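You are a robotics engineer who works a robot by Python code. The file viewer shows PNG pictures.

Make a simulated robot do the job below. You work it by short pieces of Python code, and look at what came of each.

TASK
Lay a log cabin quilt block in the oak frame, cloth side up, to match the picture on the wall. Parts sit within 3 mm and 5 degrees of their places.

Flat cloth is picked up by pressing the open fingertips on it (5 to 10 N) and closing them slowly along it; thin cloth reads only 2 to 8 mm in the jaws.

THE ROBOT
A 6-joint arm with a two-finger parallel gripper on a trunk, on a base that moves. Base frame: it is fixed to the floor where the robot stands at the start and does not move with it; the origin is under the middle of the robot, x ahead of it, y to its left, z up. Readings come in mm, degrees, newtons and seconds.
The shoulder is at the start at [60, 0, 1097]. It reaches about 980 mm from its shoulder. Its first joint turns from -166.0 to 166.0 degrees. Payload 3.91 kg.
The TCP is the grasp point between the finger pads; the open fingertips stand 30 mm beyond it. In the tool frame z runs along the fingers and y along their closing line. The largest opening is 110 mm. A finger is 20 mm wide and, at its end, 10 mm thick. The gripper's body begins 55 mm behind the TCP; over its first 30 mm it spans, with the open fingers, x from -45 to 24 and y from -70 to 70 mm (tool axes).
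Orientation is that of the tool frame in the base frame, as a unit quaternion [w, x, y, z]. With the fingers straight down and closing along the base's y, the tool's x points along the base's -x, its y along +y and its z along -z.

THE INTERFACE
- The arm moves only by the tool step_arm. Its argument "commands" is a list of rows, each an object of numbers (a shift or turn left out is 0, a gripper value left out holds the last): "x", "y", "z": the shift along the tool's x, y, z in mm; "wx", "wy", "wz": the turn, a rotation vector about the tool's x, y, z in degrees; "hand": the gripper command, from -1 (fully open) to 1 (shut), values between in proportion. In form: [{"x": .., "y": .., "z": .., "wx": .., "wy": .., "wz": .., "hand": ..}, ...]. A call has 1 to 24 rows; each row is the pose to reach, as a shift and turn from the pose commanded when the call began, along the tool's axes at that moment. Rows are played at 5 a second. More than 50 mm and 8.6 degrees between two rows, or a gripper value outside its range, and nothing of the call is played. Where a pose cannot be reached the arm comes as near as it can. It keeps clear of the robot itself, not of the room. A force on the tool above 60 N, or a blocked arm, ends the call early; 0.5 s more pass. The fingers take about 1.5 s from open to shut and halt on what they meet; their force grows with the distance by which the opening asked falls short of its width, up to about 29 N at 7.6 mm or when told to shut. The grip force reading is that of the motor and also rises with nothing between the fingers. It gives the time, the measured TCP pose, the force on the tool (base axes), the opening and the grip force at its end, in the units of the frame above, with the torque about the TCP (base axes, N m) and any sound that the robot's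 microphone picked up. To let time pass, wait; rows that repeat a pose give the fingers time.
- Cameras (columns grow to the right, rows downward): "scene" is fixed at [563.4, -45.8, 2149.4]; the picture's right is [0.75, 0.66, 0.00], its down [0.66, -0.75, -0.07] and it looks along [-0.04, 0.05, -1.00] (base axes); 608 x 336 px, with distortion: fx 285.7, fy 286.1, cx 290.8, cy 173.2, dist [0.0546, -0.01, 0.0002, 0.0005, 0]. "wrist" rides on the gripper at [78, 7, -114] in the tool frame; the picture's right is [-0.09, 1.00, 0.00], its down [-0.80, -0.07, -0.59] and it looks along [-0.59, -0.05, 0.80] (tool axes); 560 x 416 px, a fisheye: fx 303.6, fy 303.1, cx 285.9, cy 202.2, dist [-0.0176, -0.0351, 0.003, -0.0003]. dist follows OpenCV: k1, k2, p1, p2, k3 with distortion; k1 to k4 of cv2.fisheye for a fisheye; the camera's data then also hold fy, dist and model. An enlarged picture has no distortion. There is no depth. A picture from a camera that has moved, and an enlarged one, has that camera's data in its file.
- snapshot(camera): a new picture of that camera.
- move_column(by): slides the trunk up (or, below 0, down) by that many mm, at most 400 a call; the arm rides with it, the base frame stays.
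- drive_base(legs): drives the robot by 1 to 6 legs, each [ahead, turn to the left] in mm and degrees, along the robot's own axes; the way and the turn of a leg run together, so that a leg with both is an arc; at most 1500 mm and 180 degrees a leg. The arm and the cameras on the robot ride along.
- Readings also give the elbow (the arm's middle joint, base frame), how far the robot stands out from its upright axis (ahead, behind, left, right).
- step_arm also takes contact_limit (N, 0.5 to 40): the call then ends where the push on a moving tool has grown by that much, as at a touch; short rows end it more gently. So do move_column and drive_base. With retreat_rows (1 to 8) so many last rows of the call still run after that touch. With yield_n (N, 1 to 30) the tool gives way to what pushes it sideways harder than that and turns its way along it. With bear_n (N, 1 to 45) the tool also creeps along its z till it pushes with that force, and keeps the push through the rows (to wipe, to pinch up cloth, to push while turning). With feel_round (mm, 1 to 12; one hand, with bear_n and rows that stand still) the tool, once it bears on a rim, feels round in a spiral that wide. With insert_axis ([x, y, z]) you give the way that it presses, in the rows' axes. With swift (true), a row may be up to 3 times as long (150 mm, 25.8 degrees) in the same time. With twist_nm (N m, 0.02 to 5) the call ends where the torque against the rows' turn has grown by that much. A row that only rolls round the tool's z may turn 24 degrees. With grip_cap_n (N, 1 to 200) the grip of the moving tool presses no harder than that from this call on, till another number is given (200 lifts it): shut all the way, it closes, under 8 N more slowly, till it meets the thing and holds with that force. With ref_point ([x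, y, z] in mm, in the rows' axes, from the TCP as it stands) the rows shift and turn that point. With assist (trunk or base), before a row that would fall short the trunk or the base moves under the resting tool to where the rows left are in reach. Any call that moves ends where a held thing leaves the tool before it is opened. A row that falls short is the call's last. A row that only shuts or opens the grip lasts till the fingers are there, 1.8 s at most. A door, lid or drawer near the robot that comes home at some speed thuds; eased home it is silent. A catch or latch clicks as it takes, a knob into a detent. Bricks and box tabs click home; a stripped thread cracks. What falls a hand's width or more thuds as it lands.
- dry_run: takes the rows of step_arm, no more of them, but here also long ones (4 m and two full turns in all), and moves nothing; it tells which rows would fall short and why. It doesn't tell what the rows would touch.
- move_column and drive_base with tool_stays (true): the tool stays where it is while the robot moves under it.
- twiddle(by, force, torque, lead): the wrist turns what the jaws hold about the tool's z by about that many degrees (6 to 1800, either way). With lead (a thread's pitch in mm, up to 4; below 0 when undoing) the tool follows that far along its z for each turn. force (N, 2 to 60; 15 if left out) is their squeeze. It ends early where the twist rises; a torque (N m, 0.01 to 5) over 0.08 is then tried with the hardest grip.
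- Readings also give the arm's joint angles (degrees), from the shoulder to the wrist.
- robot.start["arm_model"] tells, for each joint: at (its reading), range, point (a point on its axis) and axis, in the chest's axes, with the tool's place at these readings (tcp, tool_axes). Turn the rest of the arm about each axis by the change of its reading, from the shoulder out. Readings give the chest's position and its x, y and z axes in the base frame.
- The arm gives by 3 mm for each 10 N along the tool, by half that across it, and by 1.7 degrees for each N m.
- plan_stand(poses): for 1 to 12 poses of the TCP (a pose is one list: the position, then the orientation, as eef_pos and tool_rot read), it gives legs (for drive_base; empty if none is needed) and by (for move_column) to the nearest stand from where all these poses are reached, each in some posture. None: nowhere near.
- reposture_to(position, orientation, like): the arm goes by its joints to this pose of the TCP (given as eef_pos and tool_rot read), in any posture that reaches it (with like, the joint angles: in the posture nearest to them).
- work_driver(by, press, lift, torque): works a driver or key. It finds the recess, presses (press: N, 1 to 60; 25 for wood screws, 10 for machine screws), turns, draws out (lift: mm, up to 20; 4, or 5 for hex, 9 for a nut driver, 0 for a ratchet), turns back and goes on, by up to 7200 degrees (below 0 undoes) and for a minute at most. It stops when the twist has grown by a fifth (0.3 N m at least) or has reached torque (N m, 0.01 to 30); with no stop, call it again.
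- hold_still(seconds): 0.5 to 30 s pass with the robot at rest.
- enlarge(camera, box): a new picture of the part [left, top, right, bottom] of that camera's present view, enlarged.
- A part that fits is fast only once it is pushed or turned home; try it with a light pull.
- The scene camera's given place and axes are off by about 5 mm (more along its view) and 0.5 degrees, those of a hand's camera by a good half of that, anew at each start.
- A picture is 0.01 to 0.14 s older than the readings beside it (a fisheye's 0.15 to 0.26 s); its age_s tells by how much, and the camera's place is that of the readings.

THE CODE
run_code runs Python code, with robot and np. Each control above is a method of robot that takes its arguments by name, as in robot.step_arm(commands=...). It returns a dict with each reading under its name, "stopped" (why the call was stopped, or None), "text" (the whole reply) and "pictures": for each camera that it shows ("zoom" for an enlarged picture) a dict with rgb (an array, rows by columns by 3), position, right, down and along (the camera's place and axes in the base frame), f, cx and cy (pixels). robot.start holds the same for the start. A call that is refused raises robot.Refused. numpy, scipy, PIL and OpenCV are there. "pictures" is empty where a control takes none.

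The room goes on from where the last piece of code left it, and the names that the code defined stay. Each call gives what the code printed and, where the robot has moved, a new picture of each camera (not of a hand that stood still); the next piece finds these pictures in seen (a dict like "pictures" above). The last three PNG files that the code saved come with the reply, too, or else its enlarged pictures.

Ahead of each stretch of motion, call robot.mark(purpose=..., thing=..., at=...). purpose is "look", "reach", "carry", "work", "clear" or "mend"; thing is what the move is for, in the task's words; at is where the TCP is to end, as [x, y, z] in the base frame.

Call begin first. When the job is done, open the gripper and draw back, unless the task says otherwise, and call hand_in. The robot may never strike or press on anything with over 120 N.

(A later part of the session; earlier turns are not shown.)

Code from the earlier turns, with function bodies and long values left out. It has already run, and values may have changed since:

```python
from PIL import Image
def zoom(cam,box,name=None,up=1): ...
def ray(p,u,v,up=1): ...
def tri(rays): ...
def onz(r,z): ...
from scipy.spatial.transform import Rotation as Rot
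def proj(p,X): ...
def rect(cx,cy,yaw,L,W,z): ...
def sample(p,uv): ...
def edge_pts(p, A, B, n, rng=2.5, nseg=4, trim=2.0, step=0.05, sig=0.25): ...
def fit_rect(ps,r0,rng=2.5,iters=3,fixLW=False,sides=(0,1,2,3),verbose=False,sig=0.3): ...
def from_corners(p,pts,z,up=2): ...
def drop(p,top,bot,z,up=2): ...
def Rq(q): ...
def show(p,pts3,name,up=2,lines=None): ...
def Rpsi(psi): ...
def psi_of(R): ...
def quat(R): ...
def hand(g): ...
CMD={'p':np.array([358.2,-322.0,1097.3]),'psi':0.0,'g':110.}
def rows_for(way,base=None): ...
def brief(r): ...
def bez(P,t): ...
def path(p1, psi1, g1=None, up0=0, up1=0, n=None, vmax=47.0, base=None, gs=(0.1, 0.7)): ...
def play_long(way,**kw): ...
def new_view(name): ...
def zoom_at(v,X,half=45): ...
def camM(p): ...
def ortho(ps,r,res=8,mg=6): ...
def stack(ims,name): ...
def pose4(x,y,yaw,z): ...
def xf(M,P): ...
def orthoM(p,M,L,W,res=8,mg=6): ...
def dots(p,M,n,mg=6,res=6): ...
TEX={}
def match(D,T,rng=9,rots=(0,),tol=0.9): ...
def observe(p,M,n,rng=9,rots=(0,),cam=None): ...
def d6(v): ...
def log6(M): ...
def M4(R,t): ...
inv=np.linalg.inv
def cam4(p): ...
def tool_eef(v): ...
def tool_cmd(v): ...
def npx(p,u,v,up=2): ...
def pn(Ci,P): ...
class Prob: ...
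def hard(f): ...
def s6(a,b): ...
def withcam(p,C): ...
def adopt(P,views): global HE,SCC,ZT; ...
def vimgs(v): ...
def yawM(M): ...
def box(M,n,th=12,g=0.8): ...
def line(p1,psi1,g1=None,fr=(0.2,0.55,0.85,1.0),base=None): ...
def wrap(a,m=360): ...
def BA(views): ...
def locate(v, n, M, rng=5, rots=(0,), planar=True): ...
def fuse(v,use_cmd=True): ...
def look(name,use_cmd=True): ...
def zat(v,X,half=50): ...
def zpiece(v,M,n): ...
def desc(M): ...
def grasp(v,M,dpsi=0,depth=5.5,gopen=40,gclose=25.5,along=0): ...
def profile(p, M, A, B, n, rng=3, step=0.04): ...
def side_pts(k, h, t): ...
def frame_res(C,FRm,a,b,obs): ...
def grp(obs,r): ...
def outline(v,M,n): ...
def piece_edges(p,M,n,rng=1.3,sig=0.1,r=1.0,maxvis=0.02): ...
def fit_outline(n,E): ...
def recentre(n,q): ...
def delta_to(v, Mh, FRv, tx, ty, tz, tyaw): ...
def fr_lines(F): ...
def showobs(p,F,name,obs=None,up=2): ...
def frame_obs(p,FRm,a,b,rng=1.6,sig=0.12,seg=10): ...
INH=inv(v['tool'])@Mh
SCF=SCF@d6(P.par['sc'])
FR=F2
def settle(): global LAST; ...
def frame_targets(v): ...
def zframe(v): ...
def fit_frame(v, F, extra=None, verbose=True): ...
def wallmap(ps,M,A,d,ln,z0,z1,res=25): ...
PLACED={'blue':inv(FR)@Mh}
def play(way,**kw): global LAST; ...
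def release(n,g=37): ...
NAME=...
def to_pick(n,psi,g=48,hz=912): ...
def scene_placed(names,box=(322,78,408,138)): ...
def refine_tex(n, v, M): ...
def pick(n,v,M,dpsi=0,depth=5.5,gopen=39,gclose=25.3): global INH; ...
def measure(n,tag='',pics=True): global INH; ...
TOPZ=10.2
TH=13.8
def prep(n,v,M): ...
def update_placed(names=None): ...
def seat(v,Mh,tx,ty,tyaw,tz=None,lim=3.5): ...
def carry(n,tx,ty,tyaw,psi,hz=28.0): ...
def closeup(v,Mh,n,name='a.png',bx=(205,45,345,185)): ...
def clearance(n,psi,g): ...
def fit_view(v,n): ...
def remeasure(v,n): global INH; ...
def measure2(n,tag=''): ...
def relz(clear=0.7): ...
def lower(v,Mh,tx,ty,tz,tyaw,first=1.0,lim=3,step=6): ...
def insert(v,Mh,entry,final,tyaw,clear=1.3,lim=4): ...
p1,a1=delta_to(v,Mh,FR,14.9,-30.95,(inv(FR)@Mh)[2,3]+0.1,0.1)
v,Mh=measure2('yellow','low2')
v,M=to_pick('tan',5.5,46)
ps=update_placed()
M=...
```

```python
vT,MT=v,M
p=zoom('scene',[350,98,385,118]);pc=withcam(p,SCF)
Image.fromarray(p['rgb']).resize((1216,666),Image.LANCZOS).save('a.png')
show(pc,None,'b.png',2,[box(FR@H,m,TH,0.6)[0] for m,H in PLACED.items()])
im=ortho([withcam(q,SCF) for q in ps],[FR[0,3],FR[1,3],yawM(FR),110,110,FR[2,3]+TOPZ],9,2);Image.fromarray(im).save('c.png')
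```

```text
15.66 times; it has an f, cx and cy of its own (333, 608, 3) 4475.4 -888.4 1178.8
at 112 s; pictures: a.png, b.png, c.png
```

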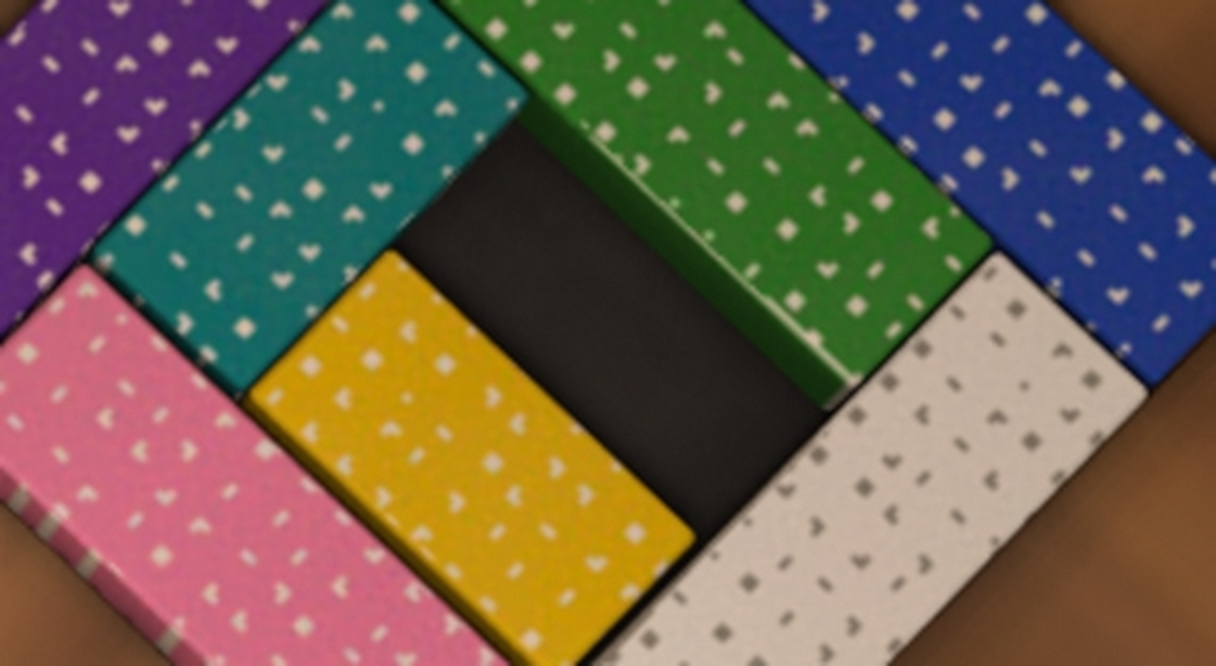

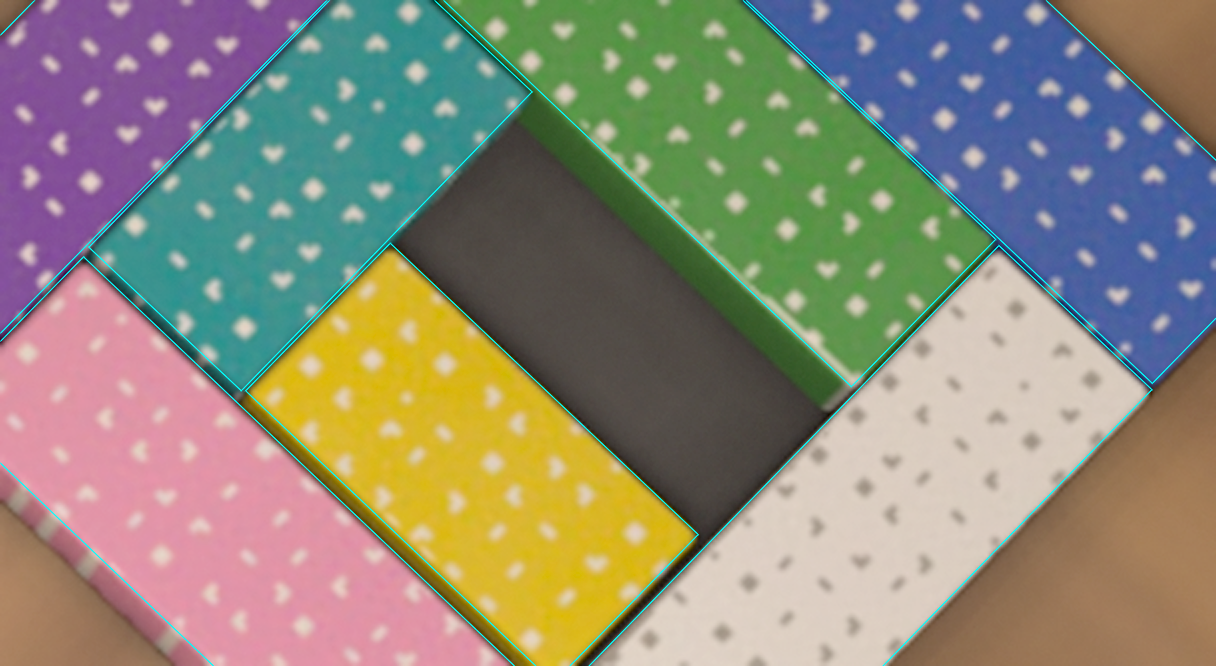

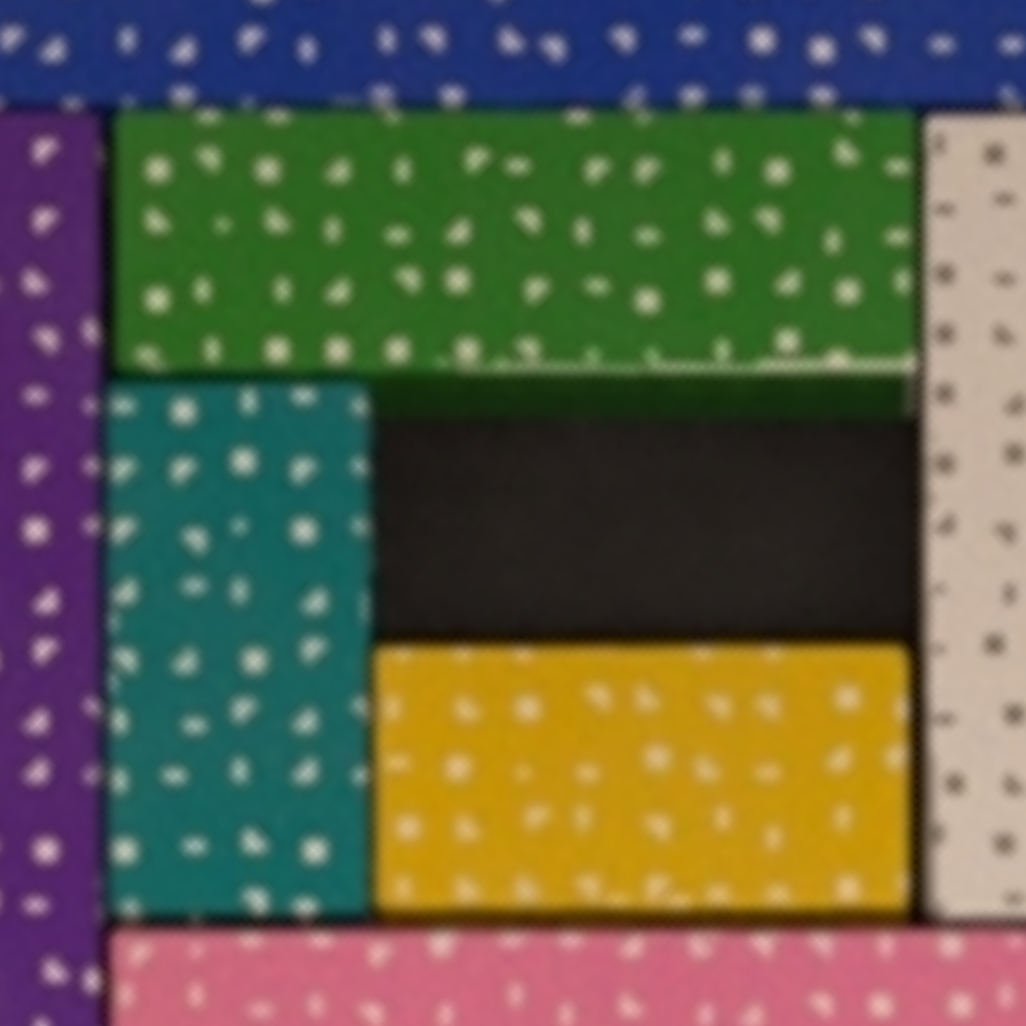

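```python
CMD['roll']=0.
def Rcmd(psi,roll): return Rpsi(psi)@Rot.from_euler('x',-roll,degrees=True).as_matrix()
def rows_for(way,base=None):
    base=base or CMD;R=Rcmd(base['psi'],base['roll']);rows=[]
    for w_ in way:
        p,psi,g=w_[:3];roll=w_[3] if len(w_)>3 else base['roll']
        d=R.T@(np.array(p)-base['p']);rv=np.degrees(Rot.from_matrix(R.T@Rcmd(psi,roll)).as_rotvec())
        r={'x':float(d[0]),'y':float(d[1]),'z':float(d[2]),'wx':float(rv[0]),'wy':float(rv[1]),'wz':float(rv[2])}
        if g is not None: r['hand']=hand(g)
        rows.append(r)
    return rows
_play=play
def play(way,**kw):
    r=_play(way,**kw)
    if len(way[-1])>3:
        if r['stopped']:
            import re
            m=re.search(r'row (\d+)',r['stopped']);CMD['roll']=way[int(m.group(1))-1][3]
        else: CMD['roll']=way[-1][3]
    return r
def Hroll(x,y_low,z_low,phi):
    # pose (in the frame) of an upright square rolled by phi, its -y foot edge at y_low,z_low
    R=Rot.from_euler('x',phi,degrees=True).as_matrix()
    return np.array([x,y_low,z_low])-R@np.array([0,-14.7,-TH])
v,M=vT,MT
ok=pick('tan',v,M,depth=4.6)
if ok is not None:
    PHI=8.
    psi=-3.;psi+=wrap(yawM(FR)-yawM(M4(Rpsi(psi),[0,0,0])@INH),90)
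    tg=xf(FR,Hroll(26,-12.6,TOPZ+4.5,PHI))[0]-Rcmd(psi,PHI)@INH[:3,3]-np.array([0.9,-1.0,0.1])
    wy=path(tg,psi,None,up0=68,up1=26,vmax=49);k=len(wy)
    wy=[w_+(PHI*float(np.clip((i-3)/(k-6),0,1)),) for i,w_ in enumerate(wy)]
    print(k,tg,robot.dry_run(commands=rows_for(wy))['text'])
    robot.mark(purpose='carry',thing=NAME['tan'],at=[float(x) for x in xf(FR,[30.3,0,TOPZ+31.5])[0]])
    play(wy)
    v,Mh=measure2('tan','hover');closeup(v,Mh,'tan',bx=(200,70,360,230))
    print(box(inv(FR)@Mh,'tan',TH,0.6)[1]-[0,0,TOPZ])
```

```text
t 113.2 pos [459.4, -76.7, 894.2] psi 5.50 tilt [0. 0.] F [0.7, -0.6, 0.0] gap 39.3 grip 0.1 stop None | cmd [458.93 -75.75 895.24] 5.36
t 114.0 pos [459.7, -76.7, 894.7] psi 5.50 tilt [0. 0.] F [-0.3, 0.3, -0.1] gap 28.6 grip 14.4 stop None | cmd [458.93 -75.75 895.24] 5.36
in tool xyz [-0.87 -0.08 27.32] yaw -89.28 tilt [0.6  0.12] 12 0.75
14 [581.55 443.43 939.83] every row is in reach
t 117.3 pos [582.1, 442.0, 939.8] psi -2.08 tilt [0.14 8.  ] F [0.2, -0.1, -0.3] gap 28.6 grip 14.2 stop None | cmd [581.55 443.43 939.83] -2.2
dview [ 0.83 -0.27 -0.3  -0.02 -0.05 -0.  ] sd [0.04 0.05 0.05 0.04 0.03 0.02]
{'blue': (135, [0.05, 0.04, -0.03, 0.02]), 'purple': (58, [-0.0, -0.02, 0.03, -0.02]), 'pink': (68, [-0.04, 0.01, -0.0, 0.01]), 'white': (37, [0.02, 0.02, -0.02, -0.02]), 'green': (71, [0.01, -0.0, 0.03, 0.04]), 'teal': (61, [-0.02, -0.03, 0.02, 0.04]), 'yellow': (30, [-0.01, -0.02, -0.05, -0.04])}
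in tool xyz [-1.05 -0.07 27.44] yaw -89.51 tilt [1.07 0.1 ] 16 1.06
HELD xyz [25.32 -1.33 29.89] yaw -89.67 tilt [-0.91 -7.79] tool-cmd [-0.01 -2.32 -0.29] 0.11 F [-0.4, -0.9, -0.3]
gaps at its foot {'white': 5.43, 'green': 0.82, 'yellow': 0.24} foot over tops 5.89 tips over tops [13.33 18.83]
[[ 10.75  15.05   7.78]
 [ 10.92 -14.07   3.78]
 [ 40.32 -13.97   4.27]
 [ 40.15  15.16   8.26]]
at 118 s; pictures: scene, wrist, a.png
```

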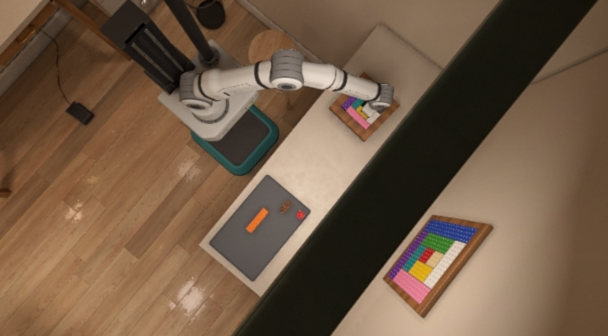

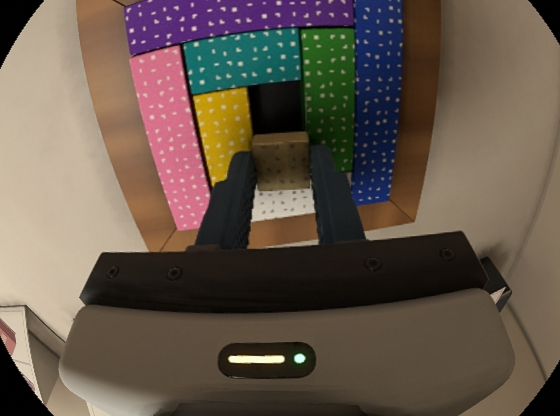

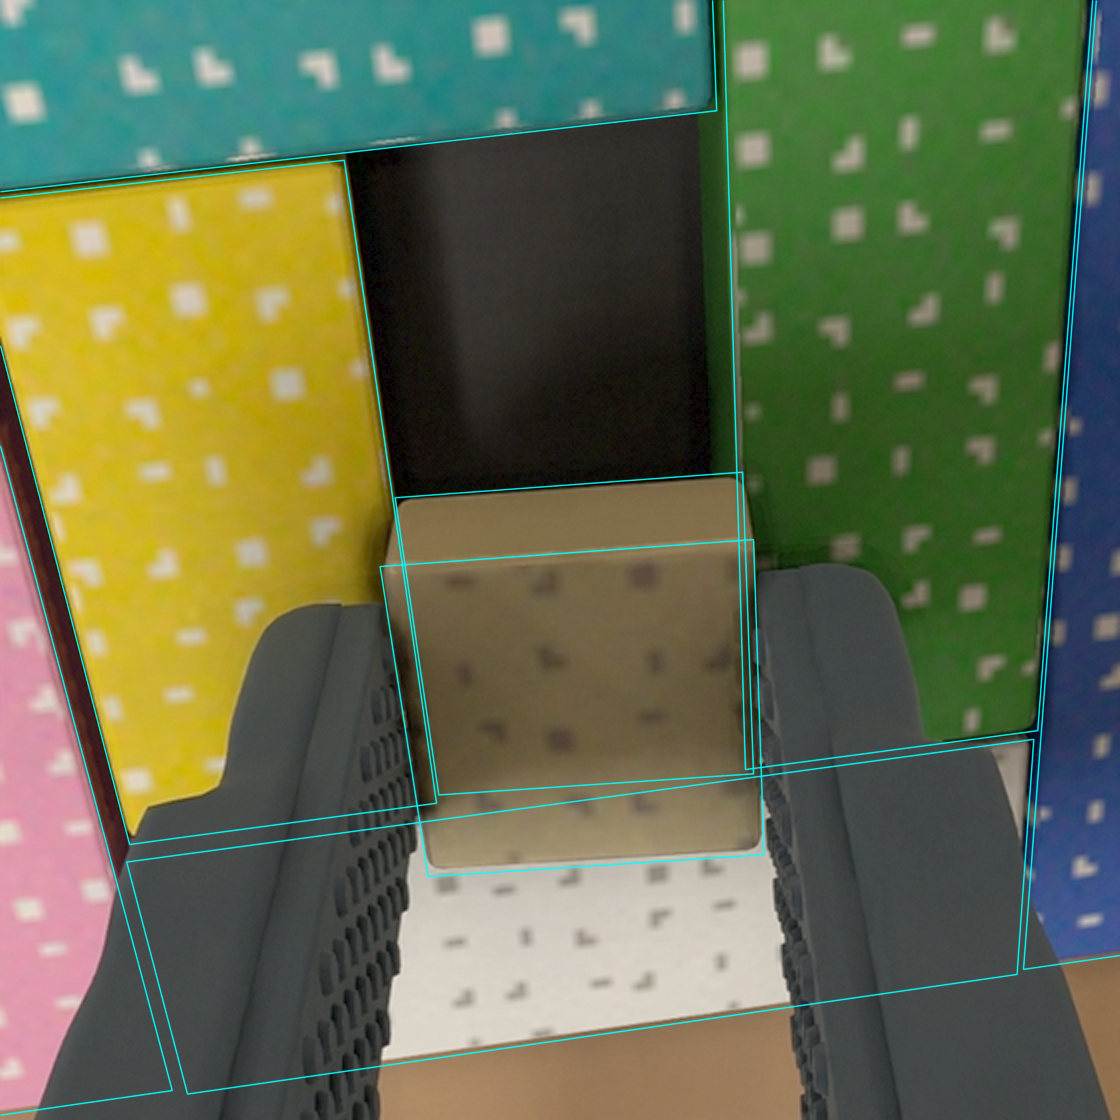

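```python
robot.mark(purpose='mend',thing=NAME['yellow'],at=[float(x) for x in CMD['p']+FR[:3,:3]@[0,-1.9,-6.8]])
p0=CMD['p'].copy();Rf=FR[:3,:3];a=CMD['psi']
way=[(p0+Rf@d,a,None) for d in ([0,1.1,-2],[0,1.1,-6.6],[0,-0.3,-6.8],[0,-1.3,-6.8],[0,-2.0,-6.8])]
r=play(way,contact_limit=3.5)
PLACED['yellow']=pose4(14.12,-30.3,-0.02,TOPZ)
def free_placed(v,names):
    for m in names:
        Mx,k,e=locate(v,m,FR@PLACED[m],rng=3)
        if Mx is not None: print('  free',m,desc(inv(FR)@Mx),k,round(e,2))
Y=PLACED.pop('yellow');v,Mh=measure2('tan','push');PLACED['yellow']=Y
for t in (-12,12): zat(v,xf(FR@Y,[t,0])[0],48)
free_placed(v,['yellow']);print(box(inv(FR)@Mh,'tan',TH,0.6)[1]-[0,0,TOPZ])
closeup(v,Mh,'tan',bx=(180,70,360,230))
```

```text
t 119.0 pos [582.8, 441.5, 931.6] psi -2.08 tilt [0.14 8.  ] F [0.0, 0.7, -0.7] gap 28.6 grip 14.4 stop None | cmd [581.45 441.44 933.03] -2.2
dview [ 0.7  -0.97  0.55 -0.05 -0.06  0.01] sd [0.04 0.05 0.05 0.04 0.03 0.02]
{'blue': (118, [0.04, 0.03, -0.02, 0.01]), 'purple': (48, [-0.0, -0.01, 0.02, -0.03]), 'pink': (56, [-0.07, -0.01, -0.03, -0.01]), 'white': (33, [0.05, 0.0, -0.05, 0.0]), 'green': (68, [-0.0, 0.01, 0.04, 0.06]), 'teal': (53, [-0.01, -0.02, 0.05, 0.04])}
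in tool xyz [-1.21 -0.1  27.76] yaw -89.40 tilt [1.39 0.36] 12 0.97
HELD xyz [25.66 -1.59 21.22] yaw -89.78 tilt [-1.25 -7.58] tool-cmd [ 0.25 -0.62 -1.84] 0.1 F [-1.1, 0.2, 0.2]
gaps at its foot {'white': 5.06, 'green': 1.18} foot over tops -2.78 tips over tops [ 4.97 10.49]
  free yellow xyz [ 14.11 -29.94  10.03] yaw -0.04 tilt [0. 0.] 34 0.91
[[ 11.21  14.79  -1.04]
 [ 11.32 -14.35  -4.92]
 [ 40.71 -14.32  -4.27]
 [ 40.6   14.82  -0.39]]
at 120 s; pictures: scene, wrist, a.png
```

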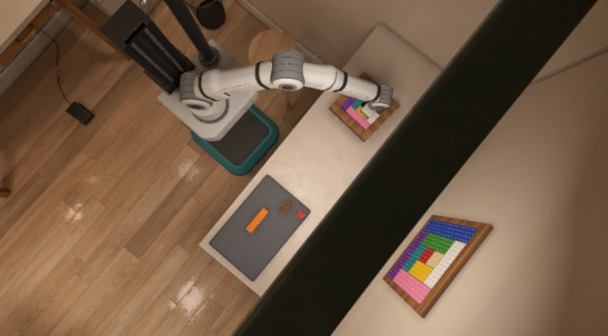

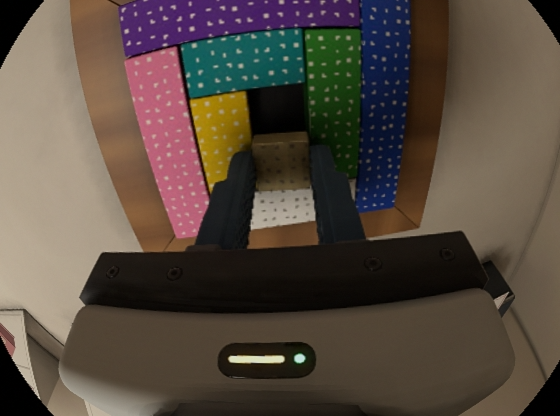

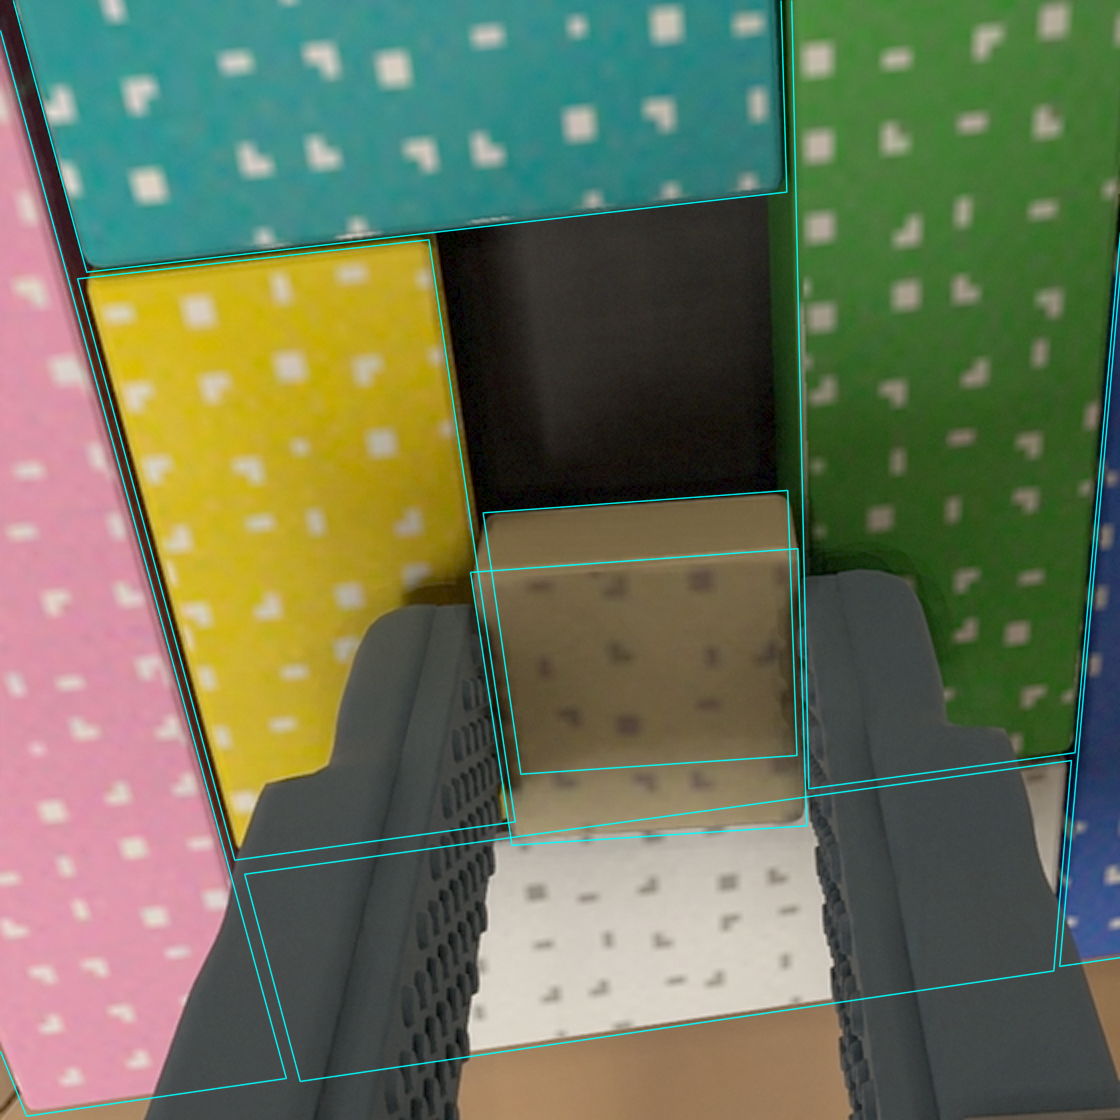

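```python
PLACED['yellow']=pose4(14.11,-29.94,-0.04,TOPZ)
robot.mark(purpose='carry',thing=NAME['tan'],at=[float(x) for x in xf(FR,[30.3,0,TOPZ+32])[0]])
footT=(INH@[0,0,-TH,1])[:3];foot0=(Mh@[0,0,-TH,1])[:3];foot1=xf(FR,[29.6,0.35,TOPZ-5.5])[0]
c0=CMD['p']+Rcmd(CMD['psi'],8)@footT
dpsi=wrap(yawM(FR)-psi_of(v['tool'][:3,:3]),90);print(dpsi)
way=[]
for f in (0.2,0.5,0.8,1.0):
    ro=8*(1-f);a=CMD['psi']+(dpsi*0.6)*f
    way.append((c0+(foot1-foot0)*f-Rcmd(a,ro)@footT,a,None,ro))
r=play(way,contact_limit=4)
Y=PLACED.pop('yellow');v,Mh=measure2('tan','level');PLACED['yellow']=Y
for t in (-12,12): zat(v,xf(FR@Y,[t,0])[0],48)
free_placed(v,['yellow']);print(box(inv(FR)@Mh,'tan',TH,0.6)[1]-[0,0,TOPZ],CMD)
closeup(v,Mh,'tan',bx=(210,90,350,230))
```

```text
-0.824710249919498
t 120.7 pos [584.8, 447.1, 929.6] psi -2.52 tilt [ 0.23 -0.12] F [-1.0, 0.3, 0.1] gap 28.6 grip 14.3 stop None | cmd [585.31 447.16 930.56] -2.7
dview [-0.85  0.57  0.29 -0.05 -0.1   0.  ] sd [0.04 0.05 0.05 0.04 0.03 0.02]
{'blue': (109, [0.05, -0.0, -0.06, 0.01]), 'purple': (41, [-0.0, -0.04, 0.02, -0.03]), 'pink': (59, [-0.07, 0.01, 0.01, 0.01]), 'white': (29, [0.0, -0.03, -0.03, -0.02]), 'green': (57, [0.05, 0.14, 0.02, 0.15]), 'teal': (45, [-0.03, -0.05, 0.04, -0.0])}
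in tool xyz [-1.09 -0.1  27.58] yaw -89.52 tilt [0.91 0.1 ] 11 0.86
HELD xyz [28.79  1.08 19.56] yaw -90.11 tilt [-1.28  0.03] tool-cmd [-0.28 -0.02 -0.98] 0.15 F [-0.3, -0.5, 0.2]
gaps at its foot {'white': 1.91, 'green': 0.38} foot over tops -4.44 tips over tops [5.81 5.85]
  free yellow xyz [ 14.22 -30.33   9.94] yaw -0.15 tilt [0. 0.] 36 0.54
[[ 14.43  15.8   -4.78]
 [ 14.38 -13.6   -4.76]
 [ 43.77 -13.66  -4.1 ]
 [ 43.83  15.74  -4.12]] {'p': array([585.31, 447.16, 930.56]), 'psi': np.float64(-2.696233405789961), 'g': 25.3, 'roll': 0.0}
at 121 s; pictures: scene, wrist, a.png
```

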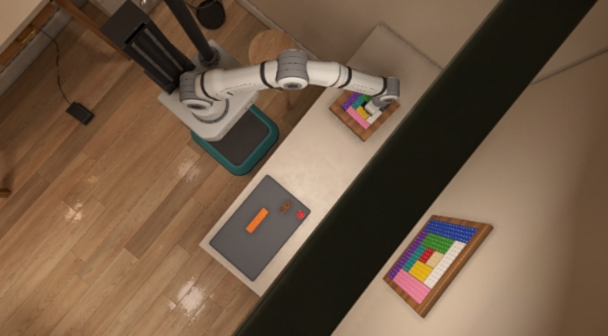

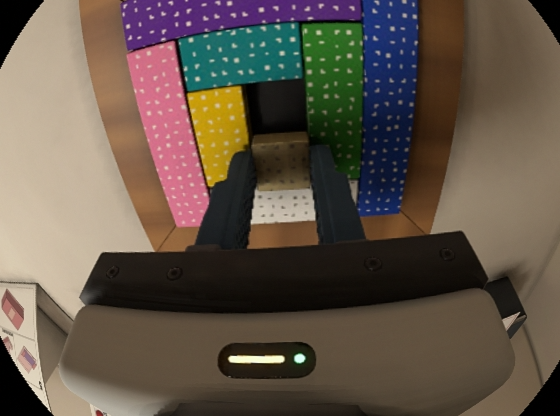

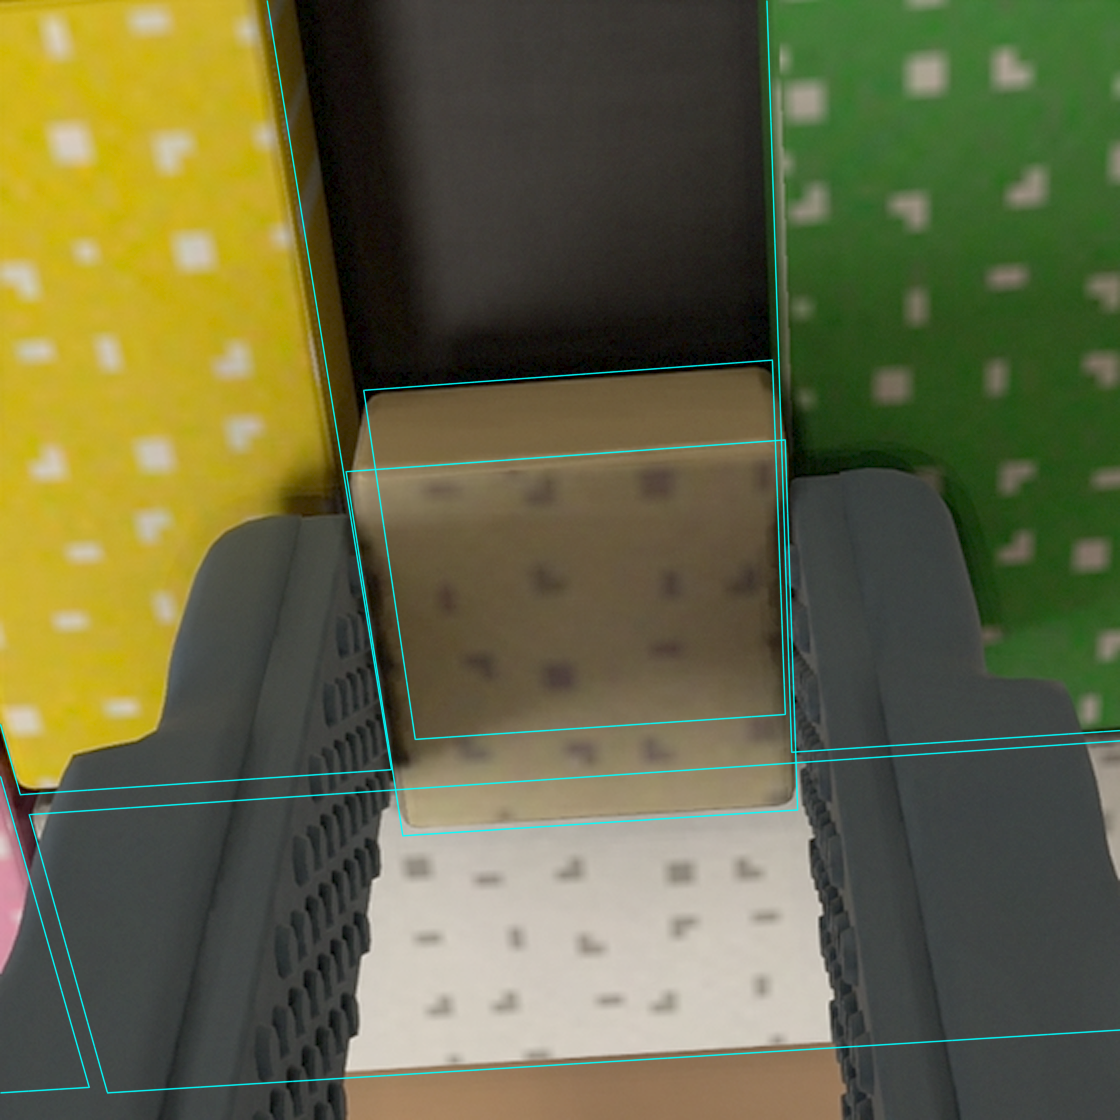

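```python
PLACED['yellow']=pose4(14.22,-30.33,-0.15,TOPZ);PLACED['green']=v['placed']['green']
p1,a1=delta_to(v,Mh,FR,30.3,0.2,relz(1.0),yawM(inv(FR)@Mh));p0=CMD['p'].copy();print(p1-p0)
r=play([(p0+(p1-p0)*[0.7,0.7,0.5],a1,None),(p1,a1,None)],contact_limit=4)
v,Mh=measure2('tan','low');print(box(inv(FR)@Mh,'tan',TH,0.6)[1]-[0,0,TOPZ])
closeup(v,Mh,'tan',bx=(210,90,350,230))
```

```text
[ 1.46 -0.95 -4.84]
t 122.0 pos [587.1, 445.9, 924.7] psi -2.52 tilt [ 0.23 -0.01] F [-1.6, 0.1, -0.3] gap 28.6 grip 14.4 stop None | cmd [586.77 446.21 925.72] -2.7
dview [-0.32 -0.35  0.32 -0.07 -0.07 -0.01] sd [0.04 0.04 0.05 0.04 0.03 0.02]
{'blue': (92, [0.05, 0.03, -0.04, 0.01]), 'purple': (32, [0.0, -0.04, 0.03, -0.02]), 'pink': (73, [-0.06, 0.01, -0.0, 0.02]), 'white': (8, [0.03, -0.04, 0.05, 0.0]), 'green': (49, [0.01, 0.03, 0.0, 0.01]), 'teal': (38, [-0.01, -0.04, 0.04, 0.02]), 'yellow': (31, [-0.03, 0.07, -0.08, 0.01])}
in tool xyz [-1.05 -0.09 27.43] yaw -89.64 tilt [ 0.63 -0.16] 11 0.84
HELD xyz [30.45 -0.57 14.59] yaw -89.94 tilt [-0.88 -0.28] tool-cmd [-0.07 -0.83 -1.25] 0.2 F [-1.6, 0.1, -0.2]
gaps at its foot {'white': 0.38, 'green': 2.01, 'yellow': 0.35} foot over tops -9.41 tips over tops [0.68 0.76]
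[[ 15.94  14.19  -9.56]
 [ 15.98 -15.21  -9.7 ]
 [ 45.37 -15.18  -9.25]
 [ 45.34  14.22  -9.11]]
at 122 s; pictures: scene, wrist, a.png
```

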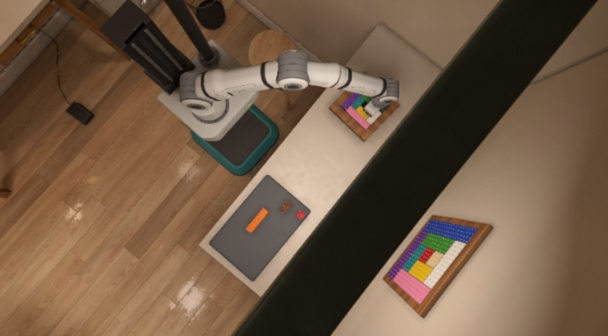

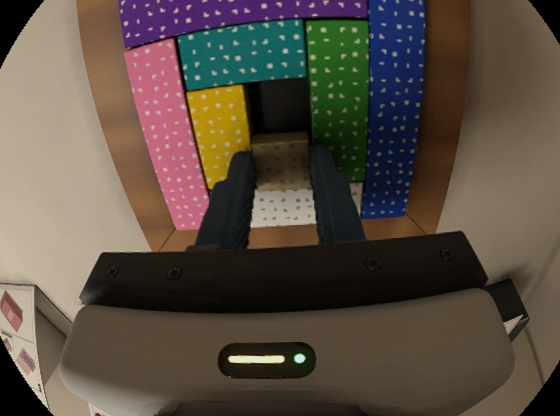

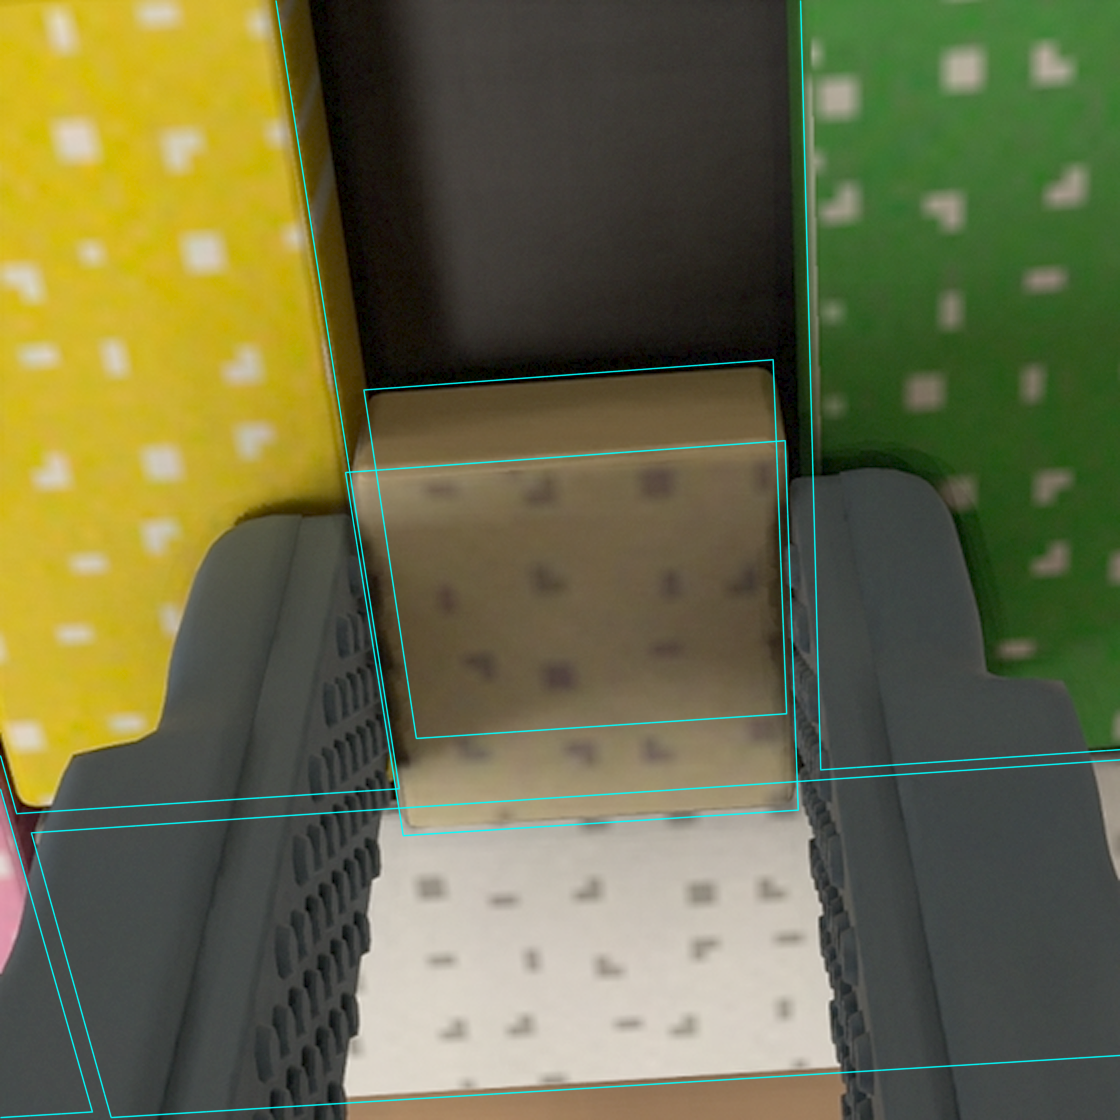

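```python
PLACED['tan']=inv(FR)@Mh
release('tan',35.5)
v,M=to_pick('red',11.7,46)
ps=update_placed()
if M is not None: M=prep('red',v,M)
```

```text
t 123.0 pos [587.5, 447.2, 924.8] psi -2.41 tilt [-0.12 -0.11] F [0.0, 0.1, 0.2] gap 36.0 grip 0.1 stop None | cmd [586.77 446.21 925.72] -2.7
rows 15
t 126.5 pos [660.3, -98.1, 911.5] psi 11.59 tilt [-0.01  0.11] F [0.8, 1.0, -1.4] gap 46.1 grip 0.0 stop None | cmd [659.91 -97.72 912.  ] 11.7
piece xyz [660.72 -97.44 868.49] yaw 11.56 tilt [0. 0.] 11 0.29 moved [0.81 0.28 1.88] tool-cmd [ 0.68 -1.54 -0.25] -0.13
scene blue [-0.11 60.48 -0.07] 134 0.48
scene purple [-60.55 -14.68  90.  ] 106 0.41
scene pink [ 14.66 -60.47 179.93] 116 0.77
scene white [ 60.47   0.34 -89.96] 88 0.61
scene green [ 0.1  30.9  -0.02] 76 0.55
scene teal [-30.82 -14.46  90.18] 52 0.45
scene yellow [ 14.17 -30.23  -0.09] 54 0.7
scene tan [ 30.38  -0.13 -89.94] 24 0.66
tex (np.float64(0.013754069704767344), np.float64(0.044238631791738925))
outline [-0.4  -0.    0.01] {0: (-0.0, 2)}
at 127 s; pictures: scene, wrist, b.png, a.png
```

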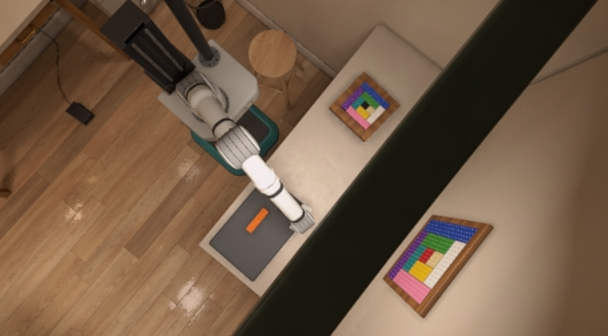

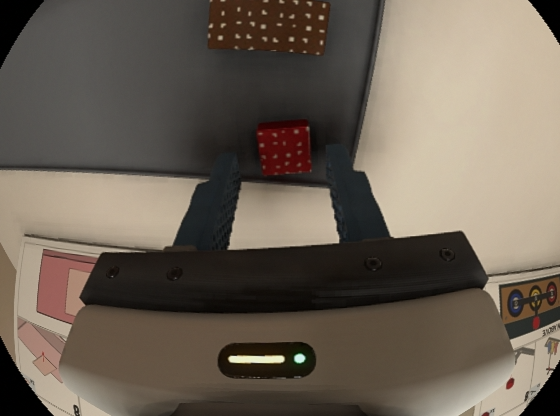

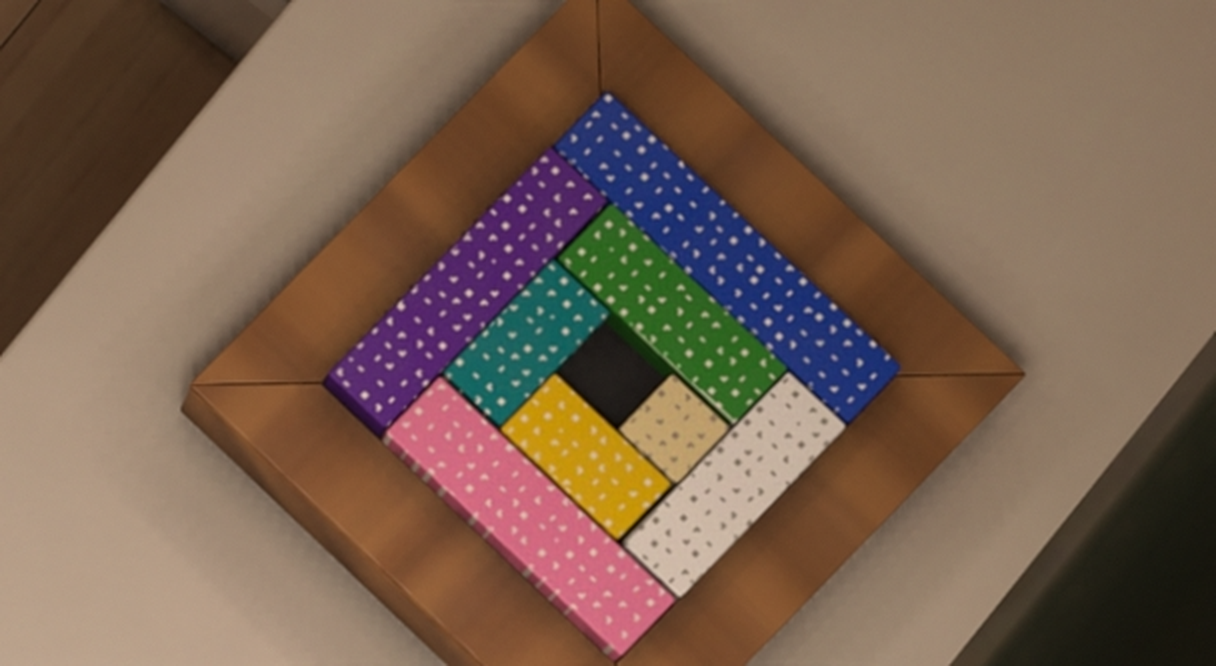

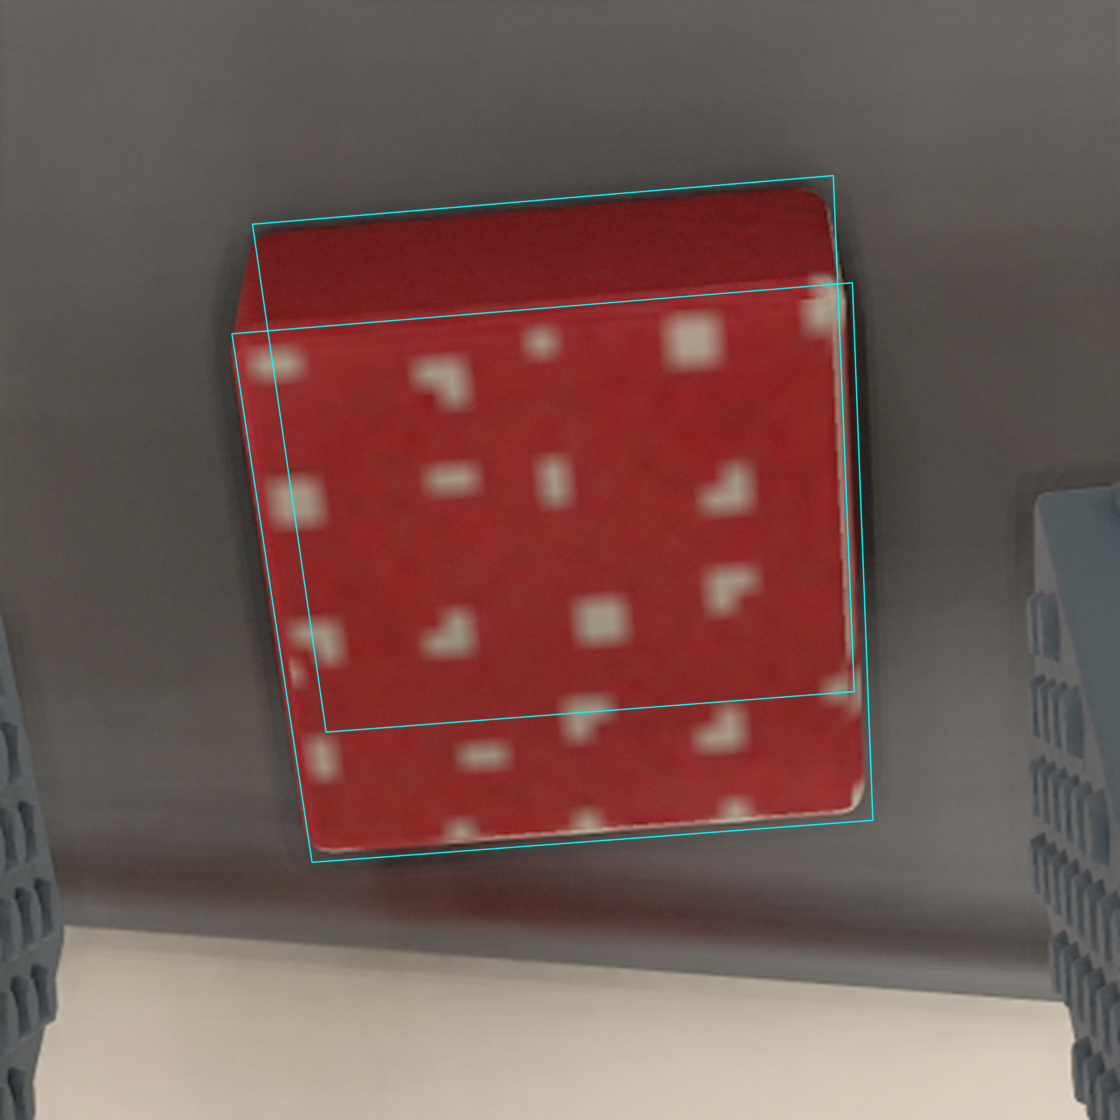

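```python
def simfit(A,B):
    a=A-A.mean(0);b=B-B.mean(0);za=a[:,0]+1j*a[:,1];zb=b[:,0]+1j*b[:,1];c=(zb*za.conj()).sum()/(abs(za)**2).sum()
    t=(B.mean(0)@[1,1j])-c*(A.mean(0)@[1,1j]);return abs(c),np.degrees(np.angle(c)),np.array([t.real,t.imag]),np.abs(zb-c*za).mean()
for src in ('red','tan'):
  for ref in ('yellow','teal','purple','blue'):
    for sg in (1,-1):
        m=match(TEX[src],sg*TEX[ref],3)
        if m and len(m[0])>=9: print(src,ref,sg,len(m[0]),simfit(TEX[src][m[0]],sg*TEX[ref][m[1]]))
pz=withcam(robot.enlarge(camera='wrist',box=[240,105,330,195])['pictures']['zoom'],v['cam'])
for nn,A,B in (((0,1),(-10,14.7),(10,14.7)),((0,-1),(-10,-14.7),(10,-14.7)),((1,0),(14.7,-10),(14.7,10))):
    s,pr=profile(pz,M,A,B,nn,1.5,0.1);print(nn,np.round(s[::2],1),np.round((pr[:,0]-pr[:,1])[::2]),np.round(pr[::2,1]),sep='\n')
```

```text
red yellow 1 11 (np.float64(1.004913299271275), np.float64(0.09084577620061585), array([-0.09,  0.29]), np.float64(0.033108825327849235))
red teal -1 10 (np.float64(1.0048398950187492), np.float64(-0.062037029570522456), array([-0.12,  0.39]), np.float64(0.02646176120512373))
red purple -1 10 (np.float64(1.0025125399230503), np.float64(0.042133933890028806), array([-0.35,  0.31]), np.float64(0.01858147313800649))
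red blue -1 11 (np.float64(1.006208648806606), np.float64(-0.5842430027456279), array([-0.32,  0.22]), np.float64(0.27829944424622505))
tan yellow 1 12 (np.float64(1.0034611664764033), np.float64(0.33462201412322123), array([ 0.01, -0.14]), np.float64(0.0895398936714782))
tan teal -1 11 (np.float64(1.0026682896520844), np.float64(0.26979755785515963), array([-0.01, -0.03]), np.float64(0.08101772493823513))
tan purple -1 10 (np.float64(1.0030403670838857), np.float64(0.2557990454736882), array([-0.26, -0.13]), np.float64(0.07075614946237996))
tan blue -1 12 (np.float64(1.000463627109425), np.float64(-0.29913585642162255), array([-0.15, -0.22]), np.float64(0.30244415633719873))
(0, 1)
[-1.5 -1.3 -1.1 -0.9 -0.7 -0.5 -0.3 -0.1  0.1  0.3  0.5  0.7  0.9  1.1
  1.3  1.5]
[89. 87. 81. 57. 51. 57. 36.  5.  1.  2.  2.  2.  4.  4.  3.  4.]
[15. 15. 16. 68. 63. 42. 16. 17. 18. 18. 18. 27. 28. 32. 33. 33.]
(0, -1)
[-1.5 -1.3 -1.1 -0.9 -0.7 -0.5 -0.3 -0.1  0.1  0.3  0.5  0.7  0.9  1.1
  1.3  1.5]
[ 90.  90.  88.  90.  90.  93. 101.  98.  63.  13.   2.   3.   2.   4.
   3.   4.]
[17. 17. 20. 20. 21. 21. 18. 18. 22. 18. 23. 24. 26. 30. 33. 36.]
(1, 0)
[-1.5 -1.3 -1.1 -0.9 -0.7 -0.5 -0.3 -0.1  0.1  0.3  0.5  0.7  0.9  1.1
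  1.3  1.5]
[93. 94. 94. 89. 71. 44. 14.  7.  6.  6.  6.  8. 11. 12. 14. 15.]
[20. 19. 20. 26. 61. 72. 31. 36. 35. 36. 36. 38. 39. 37. 37. 37.]
at 127 s; pictures: 735_zoom.png
```

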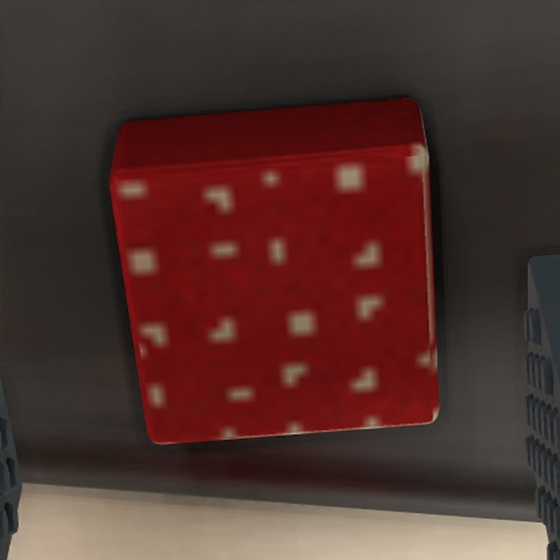

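```python
TEX['red']=1.004*TEX['red']+[-0.1,0.27]
M,k,e=locate(v,'red',M,rng=2);print(desc(M),k,e)
OFFP=np.array([0.7,-1.3,0.1])
ok=pick('red',v,M,depth=5.0)
if ok is not None:
    carry('red',-0.22,0.33,0,-3)
    v,Mh=measure2('red','hover');closeup(v,Mh,'red',bx=(210,90,350,230))
    print(box(inv(FR)@Mh,'red',TH,0.6)[1]-[0,0,TOPZ])
```

```text
xyz [660.78 -97.73 867.9 ] yaw 11.57 tilt [0. 0.] 11 0.11094104810652931
t 128.3 pos [661.5, -96.7, 892.9] psi 11.59 tilt [-0.01  0.11] F [-0.2, -0.3, 0.1] gap 39.0 grip 0.1 stop None | cmd [660.1  -96.19 893.95] 11.7
t 129.1 pos [660.9, -97.1, 893.2] psi 11.59 tilt [-0.01  0.11] F [-0.7, -0.2, 1.7] gap 28.5 grip 14.4 stop None | cmd [660.1  -96.19 893.95] 11.7
in tool xyz [ 0.3  -0.11 26.45] yaw -179.91 tilt [ 0.37 -0.03] 11 0.26
rows 15 [556.89 449.14 936.8 ] -2.83
t 132.6 pos [557.8, 449.0, 937.2] psi -2.98 tilt [-0.11  0.  ] F [0.0, -0.3, 0.6] gap 28.5 grip 14.1 stop None | cmd [556.89 449.14 936.8 ] -2.83
dview [-0.11 -0.82  0.65 -0.04 -0.03  0.09] sd [0.04 0.04 0.05 0.04 0.03 0.02]
{'blue': (114, [0.07, 0.03, -0.04, 0.02]), 'purple': (67, [-0.01, -0.02, 0.03, -0.03]), 'pink': (70, [-0.07, 0.03, 0.04, 0.03]), 'white': (56, [0.05, -0.0, -0.05, -0.01]), 'green': (37, [0.01, 0.02, 0.04, 0.07]), 'teal': (43, [-0.04, -0.04, 0.01, 0.03]), 'yellow': (19, [-0.02, -0.02, -0.02, 0.02]), 'tan': (12, [0.0, 0.0, -0.01, -0.01])}
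in tool xyz [ 0.2  -0.11 26.56] yaw -179.88 tilt [0.63 0.01] 19 0.32
HELD xyz [ 0.63  0.13 27.2 ] yaw -0.25 tilt [-0.57  0.02] tool-cmd [ 1.47 -1.53 -0.59] -0.22 F [-0.8, -0.4, 1.0]
gaps at its foot {'green': 1.32, 'teal': 2.16, 'yellow': 0.91, 'tan': 0.16} foot over tops 3.20 tips over tops [12.46 12.46]
[[-14.   -14.51   3.05]
 [ 15.4  -14.64   3.35]
 [ 15.53  14.76   3.34]
 [-13.87  14.89   3.05]]
at 133 s; pictures: scene, wrist, a.png
```

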